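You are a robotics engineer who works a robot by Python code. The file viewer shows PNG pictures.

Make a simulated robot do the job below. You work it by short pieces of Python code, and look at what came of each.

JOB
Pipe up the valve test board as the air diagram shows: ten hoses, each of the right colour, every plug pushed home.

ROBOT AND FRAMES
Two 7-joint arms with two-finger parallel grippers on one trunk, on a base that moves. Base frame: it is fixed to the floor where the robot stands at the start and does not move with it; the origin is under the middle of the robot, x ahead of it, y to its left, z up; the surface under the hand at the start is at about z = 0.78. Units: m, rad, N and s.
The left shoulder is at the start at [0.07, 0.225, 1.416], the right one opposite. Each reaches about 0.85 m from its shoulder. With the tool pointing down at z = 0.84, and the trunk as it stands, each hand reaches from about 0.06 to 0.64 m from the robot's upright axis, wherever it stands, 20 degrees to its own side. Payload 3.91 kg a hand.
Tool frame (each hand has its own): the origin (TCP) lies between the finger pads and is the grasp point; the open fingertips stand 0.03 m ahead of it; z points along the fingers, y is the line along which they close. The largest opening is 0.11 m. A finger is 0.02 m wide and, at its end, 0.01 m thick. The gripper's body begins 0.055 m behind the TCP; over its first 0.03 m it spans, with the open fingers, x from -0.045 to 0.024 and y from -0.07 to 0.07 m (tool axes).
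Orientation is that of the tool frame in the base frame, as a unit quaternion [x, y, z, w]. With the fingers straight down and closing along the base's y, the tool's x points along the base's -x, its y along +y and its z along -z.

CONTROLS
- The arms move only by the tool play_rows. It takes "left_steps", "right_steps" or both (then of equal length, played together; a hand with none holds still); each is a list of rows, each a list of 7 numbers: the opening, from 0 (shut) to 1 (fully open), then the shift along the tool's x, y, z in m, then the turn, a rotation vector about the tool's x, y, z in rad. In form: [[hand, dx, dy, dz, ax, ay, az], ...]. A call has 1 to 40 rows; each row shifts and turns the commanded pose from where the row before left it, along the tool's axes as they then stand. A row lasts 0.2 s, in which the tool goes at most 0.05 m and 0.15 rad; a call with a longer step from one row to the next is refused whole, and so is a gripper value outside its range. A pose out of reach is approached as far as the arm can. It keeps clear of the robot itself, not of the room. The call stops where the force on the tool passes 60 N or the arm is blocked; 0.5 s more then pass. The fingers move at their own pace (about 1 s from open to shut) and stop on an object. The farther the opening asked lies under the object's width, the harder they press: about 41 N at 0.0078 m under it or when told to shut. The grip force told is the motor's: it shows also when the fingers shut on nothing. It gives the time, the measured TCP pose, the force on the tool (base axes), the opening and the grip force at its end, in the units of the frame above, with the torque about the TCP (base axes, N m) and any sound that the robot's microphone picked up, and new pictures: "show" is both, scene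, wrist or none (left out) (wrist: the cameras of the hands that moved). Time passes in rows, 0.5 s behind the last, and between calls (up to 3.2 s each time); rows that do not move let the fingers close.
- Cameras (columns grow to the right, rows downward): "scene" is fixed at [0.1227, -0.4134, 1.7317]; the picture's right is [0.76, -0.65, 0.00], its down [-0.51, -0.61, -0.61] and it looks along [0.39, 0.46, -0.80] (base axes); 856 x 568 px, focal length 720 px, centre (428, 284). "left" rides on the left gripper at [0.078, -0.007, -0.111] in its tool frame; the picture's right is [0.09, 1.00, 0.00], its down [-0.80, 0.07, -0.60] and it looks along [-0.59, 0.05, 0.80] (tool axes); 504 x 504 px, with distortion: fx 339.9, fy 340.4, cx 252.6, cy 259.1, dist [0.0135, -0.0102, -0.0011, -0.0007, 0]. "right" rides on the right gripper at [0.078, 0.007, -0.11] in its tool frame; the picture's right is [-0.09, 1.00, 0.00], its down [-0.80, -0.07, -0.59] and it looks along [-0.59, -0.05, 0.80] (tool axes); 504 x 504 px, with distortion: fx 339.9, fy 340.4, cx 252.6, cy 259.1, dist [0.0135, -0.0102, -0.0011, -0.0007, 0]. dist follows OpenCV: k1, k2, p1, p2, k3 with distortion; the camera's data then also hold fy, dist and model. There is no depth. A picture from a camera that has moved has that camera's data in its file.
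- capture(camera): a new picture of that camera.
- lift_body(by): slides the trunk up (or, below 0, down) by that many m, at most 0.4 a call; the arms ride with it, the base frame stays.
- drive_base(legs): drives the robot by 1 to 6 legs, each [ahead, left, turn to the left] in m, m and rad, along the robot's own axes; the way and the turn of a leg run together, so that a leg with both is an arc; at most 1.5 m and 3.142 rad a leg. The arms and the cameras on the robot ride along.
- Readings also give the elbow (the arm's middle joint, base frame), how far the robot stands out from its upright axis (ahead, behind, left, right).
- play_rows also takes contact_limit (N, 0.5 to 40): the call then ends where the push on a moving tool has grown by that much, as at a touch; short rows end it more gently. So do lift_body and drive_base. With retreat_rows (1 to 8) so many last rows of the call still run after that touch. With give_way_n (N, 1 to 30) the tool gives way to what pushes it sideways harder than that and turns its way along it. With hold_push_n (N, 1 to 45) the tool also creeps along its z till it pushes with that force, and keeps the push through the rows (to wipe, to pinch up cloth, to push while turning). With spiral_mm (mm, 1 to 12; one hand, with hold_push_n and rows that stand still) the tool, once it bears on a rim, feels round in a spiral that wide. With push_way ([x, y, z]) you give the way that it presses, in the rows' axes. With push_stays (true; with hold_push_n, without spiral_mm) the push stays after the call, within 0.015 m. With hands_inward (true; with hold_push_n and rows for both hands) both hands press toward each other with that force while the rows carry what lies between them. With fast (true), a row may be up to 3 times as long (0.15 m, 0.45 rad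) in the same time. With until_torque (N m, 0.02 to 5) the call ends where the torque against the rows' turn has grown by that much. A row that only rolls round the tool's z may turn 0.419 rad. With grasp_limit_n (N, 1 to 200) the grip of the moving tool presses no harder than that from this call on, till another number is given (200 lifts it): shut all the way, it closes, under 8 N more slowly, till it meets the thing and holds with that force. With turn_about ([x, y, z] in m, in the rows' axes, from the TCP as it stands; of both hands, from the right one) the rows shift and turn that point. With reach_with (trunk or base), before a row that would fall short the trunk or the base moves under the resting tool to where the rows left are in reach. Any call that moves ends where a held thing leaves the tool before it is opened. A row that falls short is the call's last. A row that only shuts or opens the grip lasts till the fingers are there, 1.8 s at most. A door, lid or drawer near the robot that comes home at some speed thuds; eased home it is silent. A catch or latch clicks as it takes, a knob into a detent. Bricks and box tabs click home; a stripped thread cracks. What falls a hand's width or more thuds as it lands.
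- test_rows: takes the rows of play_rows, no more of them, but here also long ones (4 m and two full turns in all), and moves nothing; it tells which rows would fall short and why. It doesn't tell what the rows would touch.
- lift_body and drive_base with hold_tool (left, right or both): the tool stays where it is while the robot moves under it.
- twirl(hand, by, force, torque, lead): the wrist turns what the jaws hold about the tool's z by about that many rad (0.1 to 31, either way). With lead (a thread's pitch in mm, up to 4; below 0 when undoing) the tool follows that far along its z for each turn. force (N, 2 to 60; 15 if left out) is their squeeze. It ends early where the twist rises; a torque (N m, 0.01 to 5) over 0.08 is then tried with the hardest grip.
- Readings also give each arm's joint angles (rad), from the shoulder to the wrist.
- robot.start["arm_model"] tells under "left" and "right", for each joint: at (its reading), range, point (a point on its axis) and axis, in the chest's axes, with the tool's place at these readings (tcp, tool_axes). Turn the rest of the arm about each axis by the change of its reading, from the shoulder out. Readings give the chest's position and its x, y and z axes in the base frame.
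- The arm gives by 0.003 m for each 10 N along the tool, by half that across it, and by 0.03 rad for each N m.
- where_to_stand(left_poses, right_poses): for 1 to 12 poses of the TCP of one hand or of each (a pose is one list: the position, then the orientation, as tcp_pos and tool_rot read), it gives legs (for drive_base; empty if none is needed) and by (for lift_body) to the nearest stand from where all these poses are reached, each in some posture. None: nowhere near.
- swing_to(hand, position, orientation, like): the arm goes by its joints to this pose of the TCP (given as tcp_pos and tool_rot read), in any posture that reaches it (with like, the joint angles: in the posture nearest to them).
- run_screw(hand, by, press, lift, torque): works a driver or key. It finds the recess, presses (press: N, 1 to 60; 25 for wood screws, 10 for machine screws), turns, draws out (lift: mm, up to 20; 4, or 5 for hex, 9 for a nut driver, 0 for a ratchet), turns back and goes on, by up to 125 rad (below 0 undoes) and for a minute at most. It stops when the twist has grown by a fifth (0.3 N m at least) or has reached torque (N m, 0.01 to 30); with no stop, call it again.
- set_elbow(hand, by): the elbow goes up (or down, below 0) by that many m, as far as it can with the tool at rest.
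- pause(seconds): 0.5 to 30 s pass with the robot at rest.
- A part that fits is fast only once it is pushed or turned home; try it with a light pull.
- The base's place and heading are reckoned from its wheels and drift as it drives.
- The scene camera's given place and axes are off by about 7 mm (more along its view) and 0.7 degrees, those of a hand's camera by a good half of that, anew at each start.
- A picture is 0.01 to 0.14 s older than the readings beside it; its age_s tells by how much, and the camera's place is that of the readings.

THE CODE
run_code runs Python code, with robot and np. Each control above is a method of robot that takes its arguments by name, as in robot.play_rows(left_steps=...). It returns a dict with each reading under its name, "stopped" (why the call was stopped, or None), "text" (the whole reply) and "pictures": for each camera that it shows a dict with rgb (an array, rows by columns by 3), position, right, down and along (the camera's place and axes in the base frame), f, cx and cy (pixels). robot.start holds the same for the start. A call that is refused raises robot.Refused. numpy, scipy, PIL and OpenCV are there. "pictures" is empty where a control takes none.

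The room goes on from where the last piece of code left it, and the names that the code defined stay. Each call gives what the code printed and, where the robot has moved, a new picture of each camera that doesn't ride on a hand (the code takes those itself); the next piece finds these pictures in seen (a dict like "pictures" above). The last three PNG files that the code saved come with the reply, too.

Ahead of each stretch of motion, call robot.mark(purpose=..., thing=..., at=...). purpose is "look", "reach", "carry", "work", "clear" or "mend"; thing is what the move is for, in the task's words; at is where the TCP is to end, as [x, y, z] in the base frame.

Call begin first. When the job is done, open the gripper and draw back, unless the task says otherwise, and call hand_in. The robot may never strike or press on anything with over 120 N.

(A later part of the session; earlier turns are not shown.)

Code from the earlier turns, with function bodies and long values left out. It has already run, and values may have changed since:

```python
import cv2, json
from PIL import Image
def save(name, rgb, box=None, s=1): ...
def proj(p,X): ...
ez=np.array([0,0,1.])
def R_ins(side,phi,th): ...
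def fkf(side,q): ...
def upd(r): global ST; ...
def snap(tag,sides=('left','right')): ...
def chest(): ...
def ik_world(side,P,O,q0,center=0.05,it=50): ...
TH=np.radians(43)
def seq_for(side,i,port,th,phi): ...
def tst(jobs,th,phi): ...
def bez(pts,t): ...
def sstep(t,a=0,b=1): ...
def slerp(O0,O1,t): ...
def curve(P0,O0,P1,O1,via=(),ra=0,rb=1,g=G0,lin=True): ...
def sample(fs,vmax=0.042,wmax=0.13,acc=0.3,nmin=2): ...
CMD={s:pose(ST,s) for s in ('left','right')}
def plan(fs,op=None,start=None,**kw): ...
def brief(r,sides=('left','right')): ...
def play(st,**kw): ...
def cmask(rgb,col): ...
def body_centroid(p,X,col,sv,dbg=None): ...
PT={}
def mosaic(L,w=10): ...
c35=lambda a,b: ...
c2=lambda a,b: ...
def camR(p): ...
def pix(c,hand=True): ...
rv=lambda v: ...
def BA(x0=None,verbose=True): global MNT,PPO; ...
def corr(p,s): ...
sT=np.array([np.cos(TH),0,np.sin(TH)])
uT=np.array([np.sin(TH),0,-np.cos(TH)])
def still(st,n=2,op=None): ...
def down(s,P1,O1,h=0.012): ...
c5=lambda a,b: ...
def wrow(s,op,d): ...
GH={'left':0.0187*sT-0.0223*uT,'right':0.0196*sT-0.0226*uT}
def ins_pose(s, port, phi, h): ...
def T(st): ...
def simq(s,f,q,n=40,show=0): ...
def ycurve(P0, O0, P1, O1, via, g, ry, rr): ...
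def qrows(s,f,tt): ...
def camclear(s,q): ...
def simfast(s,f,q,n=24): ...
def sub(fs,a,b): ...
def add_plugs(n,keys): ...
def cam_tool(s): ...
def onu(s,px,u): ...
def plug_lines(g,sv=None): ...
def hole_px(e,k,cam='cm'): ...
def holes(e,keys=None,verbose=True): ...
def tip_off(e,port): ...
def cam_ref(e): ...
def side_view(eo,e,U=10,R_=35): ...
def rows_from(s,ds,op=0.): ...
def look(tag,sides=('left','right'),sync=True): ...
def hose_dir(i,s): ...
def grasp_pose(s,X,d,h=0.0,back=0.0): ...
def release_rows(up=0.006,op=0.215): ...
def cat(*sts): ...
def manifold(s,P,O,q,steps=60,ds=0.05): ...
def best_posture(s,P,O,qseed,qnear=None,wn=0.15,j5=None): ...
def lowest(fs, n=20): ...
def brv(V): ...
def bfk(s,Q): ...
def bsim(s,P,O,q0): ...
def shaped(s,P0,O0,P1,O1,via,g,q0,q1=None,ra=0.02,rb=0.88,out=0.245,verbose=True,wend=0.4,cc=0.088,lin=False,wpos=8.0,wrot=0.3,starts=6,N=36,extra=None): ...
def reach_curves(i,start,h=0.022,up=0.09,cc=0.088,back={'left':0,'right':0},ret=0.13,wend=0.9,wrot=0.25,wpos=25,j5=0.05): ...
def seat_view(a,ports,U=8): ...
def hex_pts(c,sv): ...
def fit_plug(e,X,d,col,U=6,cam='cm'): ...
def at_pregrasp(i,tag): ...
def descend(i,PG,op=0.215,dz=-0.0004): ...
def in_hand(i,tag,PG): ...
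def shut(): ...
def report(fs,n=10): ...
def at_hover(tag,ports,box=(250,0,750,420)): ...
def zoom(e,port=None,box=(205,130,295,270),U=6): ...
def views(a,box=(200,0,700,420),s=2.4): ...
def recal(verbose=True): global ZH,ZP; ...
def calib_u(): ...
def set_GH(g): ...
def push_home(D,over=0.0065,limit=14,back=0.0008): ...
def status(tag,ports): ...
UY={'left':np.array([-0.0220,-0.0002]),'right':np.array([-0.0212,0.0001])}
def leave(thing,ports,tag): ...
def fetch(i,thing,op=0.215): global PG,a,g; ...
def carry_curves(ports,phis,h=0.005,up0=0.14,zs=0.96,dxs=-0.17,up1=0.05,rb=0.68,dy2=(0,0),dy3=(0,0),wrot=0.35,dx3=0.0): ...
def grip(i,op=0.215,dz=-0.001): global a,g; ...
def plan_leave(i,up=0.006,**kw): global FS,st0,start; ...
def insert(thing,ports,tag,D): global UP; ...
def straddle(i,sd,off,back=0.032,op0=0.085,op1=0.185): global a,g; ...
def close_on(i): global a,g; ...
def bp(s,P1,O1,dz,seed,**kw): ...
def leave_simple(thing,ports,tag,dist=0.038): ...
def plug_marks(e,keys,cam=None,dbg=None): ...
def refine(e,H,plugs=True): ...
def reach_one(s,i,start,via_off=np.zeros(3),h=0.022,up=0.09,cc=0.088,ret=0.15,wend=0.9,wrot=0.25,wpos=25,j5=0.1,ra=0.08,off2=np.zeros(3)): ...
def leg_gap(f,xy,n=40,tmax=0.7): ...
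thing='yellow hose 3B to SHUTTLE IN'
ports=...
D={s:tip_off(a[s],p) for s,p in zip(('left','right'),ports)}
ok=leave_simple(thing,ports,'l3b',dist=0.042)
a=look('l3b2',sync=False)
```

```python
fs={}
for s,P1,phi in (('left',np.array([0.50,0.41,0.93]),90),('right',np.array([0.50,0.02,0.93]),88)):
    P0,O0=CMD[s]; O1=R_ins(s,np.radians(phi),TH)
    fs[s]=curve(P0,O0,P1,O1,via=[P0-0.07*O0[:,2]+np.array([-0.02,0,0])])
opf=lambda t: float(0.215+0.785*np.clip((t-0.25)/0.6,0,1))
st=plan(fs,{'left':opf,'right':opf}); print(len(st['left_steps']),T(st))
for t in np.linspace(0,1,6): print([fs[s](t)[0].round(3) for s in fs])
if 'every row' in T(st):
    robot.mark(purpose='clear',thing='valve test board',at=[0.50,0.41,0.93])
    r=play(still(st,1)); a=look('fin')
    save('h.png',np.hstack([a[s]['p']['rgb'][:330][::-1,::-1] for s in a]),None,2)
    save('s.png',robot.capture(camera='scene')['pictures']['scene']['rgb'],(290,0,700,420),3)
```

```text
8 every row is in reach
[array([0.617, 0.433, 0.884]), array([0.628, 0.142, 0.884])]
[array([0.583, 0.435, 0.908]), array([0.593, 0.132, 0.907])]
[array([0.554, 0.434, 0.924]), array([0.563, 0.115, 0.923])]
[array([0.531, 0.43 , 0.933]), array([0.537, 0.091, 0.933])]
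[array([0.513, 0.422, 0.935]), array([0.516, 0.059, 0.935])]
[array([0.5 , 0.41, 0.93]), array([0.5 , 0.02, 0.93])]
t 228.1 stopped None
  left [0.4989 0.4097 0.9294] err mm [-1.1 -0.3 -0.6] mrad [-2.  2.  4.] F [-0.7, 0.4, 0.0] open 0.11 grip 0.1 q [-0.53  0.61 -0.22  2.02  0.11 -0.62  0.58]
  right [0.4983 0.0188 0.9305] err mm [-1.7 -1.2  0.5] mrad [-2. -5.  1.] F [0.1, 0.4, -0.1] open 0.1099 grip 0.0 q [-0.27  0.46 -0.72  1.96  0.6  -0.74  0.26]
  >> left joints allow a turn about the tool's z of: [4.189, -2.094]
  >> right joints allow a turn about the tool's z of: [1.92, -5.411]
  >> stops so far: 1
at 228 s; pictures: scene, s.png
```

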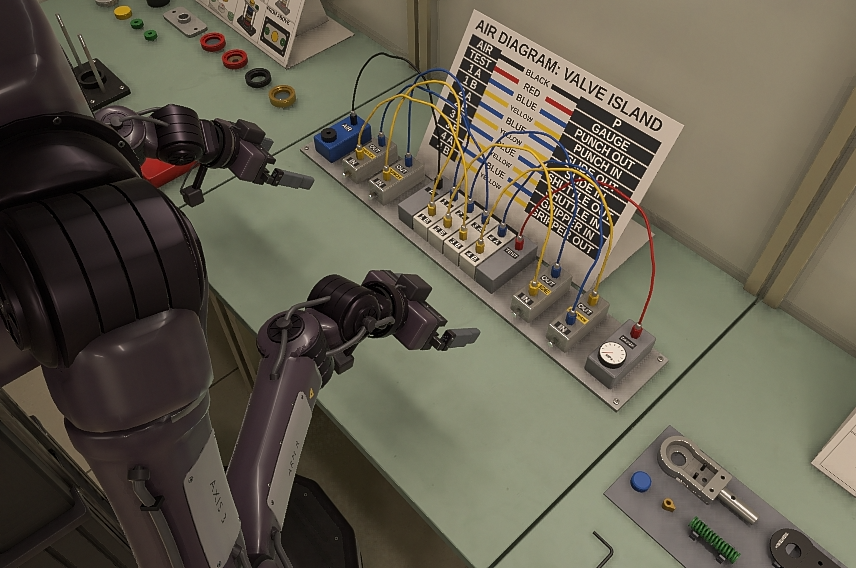

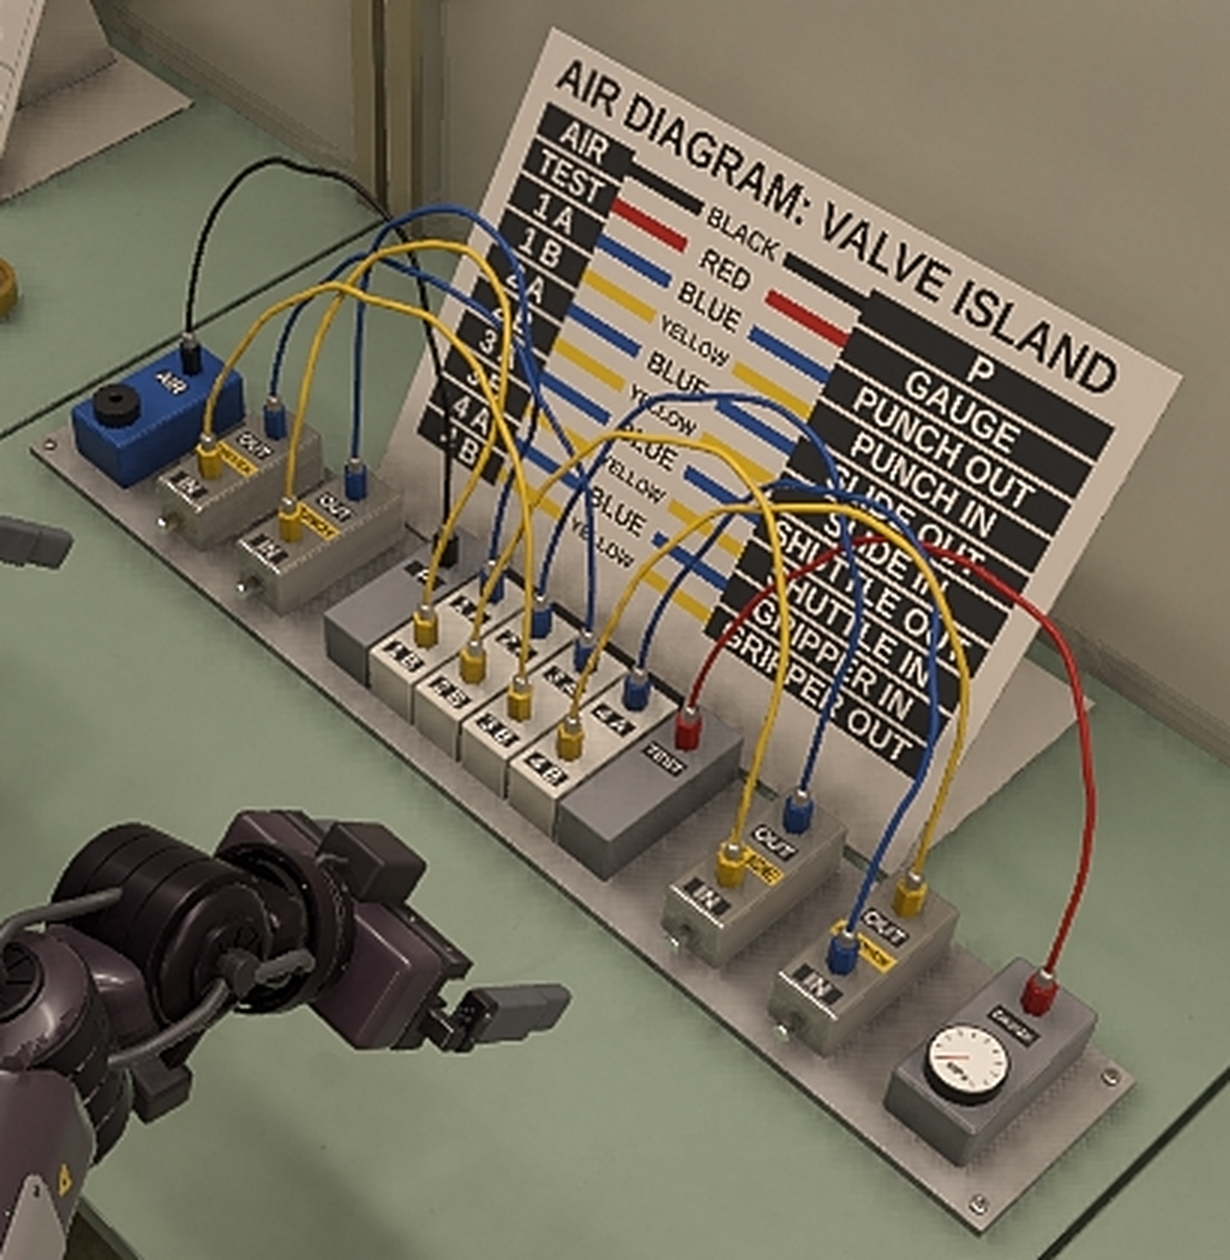

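```python
a=look('fin2')
for s in a:
    e=a[s]; H,_=holes(e,None,False); refine(e,H)
def tile(e,port,U=9):
    cam=cam_ref(e); g_=PT[port]+0.0098*ez; c=proj(cam,g_)[0]; box=np.array([int(c[0])-15,int(c[1])-24,int(c[0])+15,int(c[1])+22])
    im=np.array(Image.fromarray(cam['rgb']).crop(tuple(box)).resize((30*U,46*U),Image.BICUBIC)); im=(255*(im/255.)**0.6).astype(np.uint8)
    y=np.cross(g_-cam['position'],ez); y/=np.linalg.norm(y); tp=lambda uv: np.round(((uv+.5-box[:2])*U-.5)*16).astype(np.int32)
    for s0,s1,w in((-0.0198,-0.0098,0.0045),(-0.0098,0.0098,0.0072)):
        cv2.polylines(im,[tp(proj(cam,np.array([g_-s0*ez+w*y,g_-s1*ez+w*y,g_-s1*ez-w*y,g_-s0*ez-w*y])))],True,(0,255,0),1,cv2.LINE_AA,4)
    im=np.ascontiguousarray(im[::-1,::-1]); cv2.putText(im,port,(4,22),0,0.8,(255,0,255),2); return im
Lp=['AIR','SHOUT','SHIN','PUOUT','PUIN','P','1A','1B','2A','2B']; Rp=['3A','3B','4A','4B','TEST','SLOUT','SLIN','GROUT','GRIN','GAUGE']
for n,s,pp in(('tl.png','left',Lp),('tr.png','right',Rp)):
    t=[tile(a[s],p) for p in pp]; save(n,np.vstack([np.hstack(t[:5]),np.hstack(t[5:])]))
Image.fromarray(np.hstack([a[s]['p']['rgb'][:330][::-1,::-1] for s in a])).resize((2016,660),Image.BICUBIC).save('h2.png')
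```

```text
left no landmarks
  right no landmarks
at 228 s; pictures: tl.png, tr.png
```

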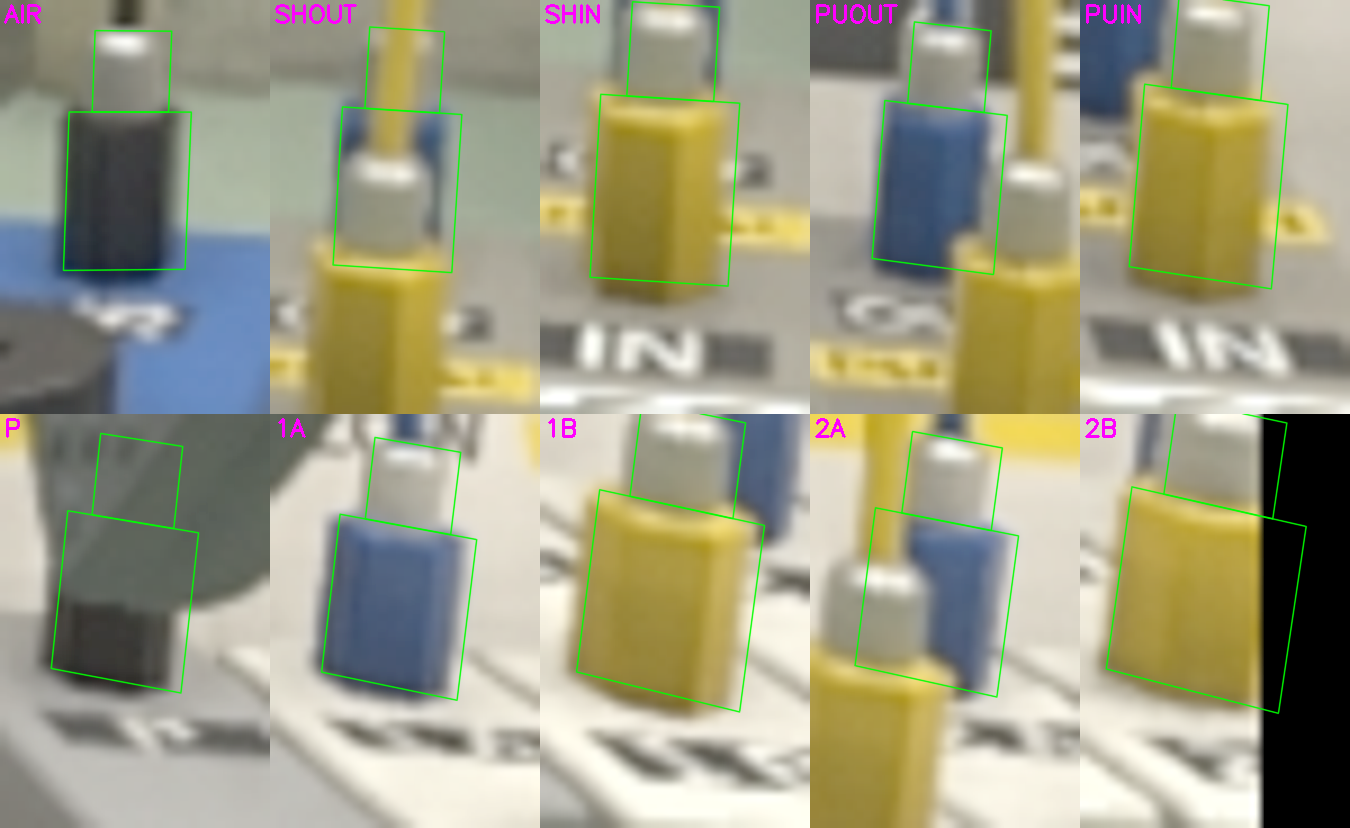

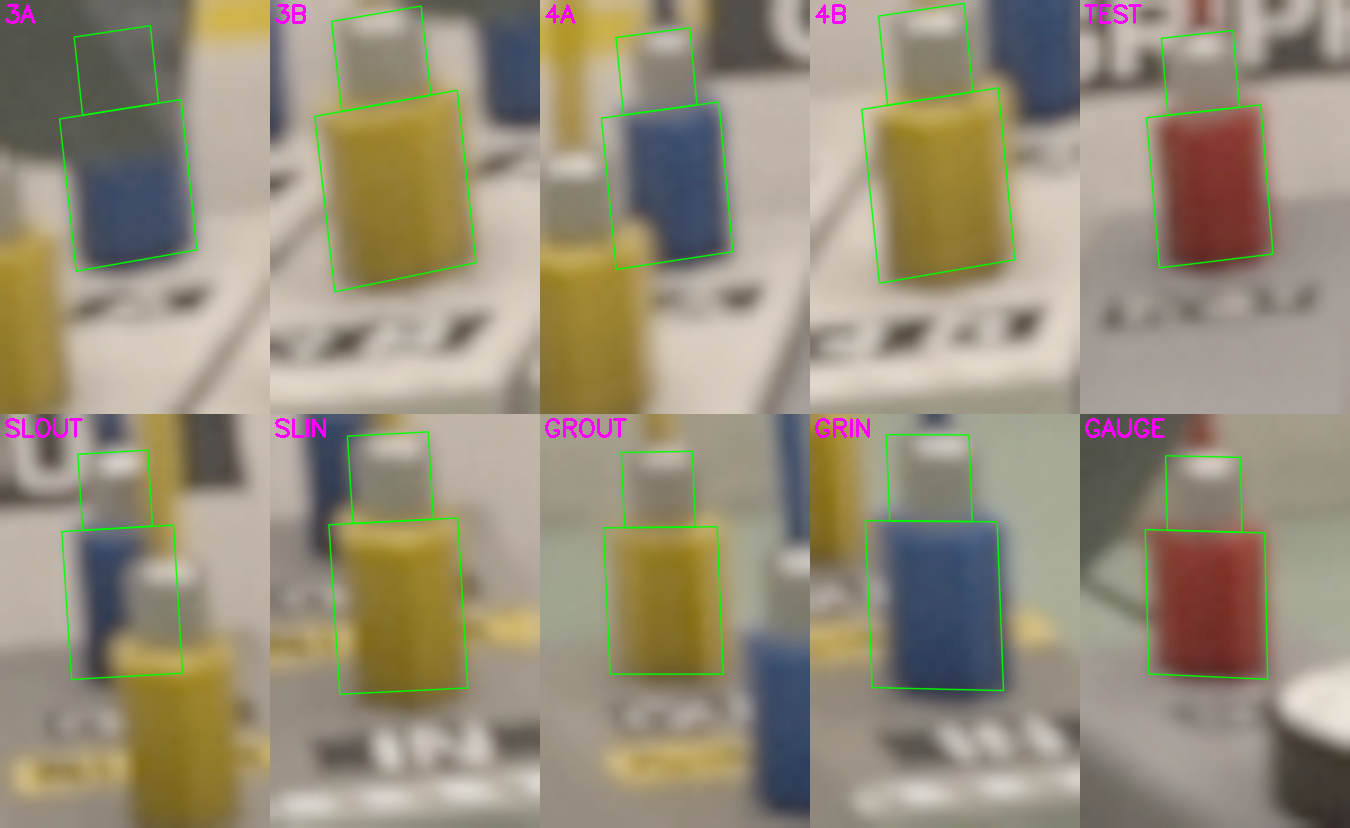

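Request:
hand_in()

```text
Handed in.
```

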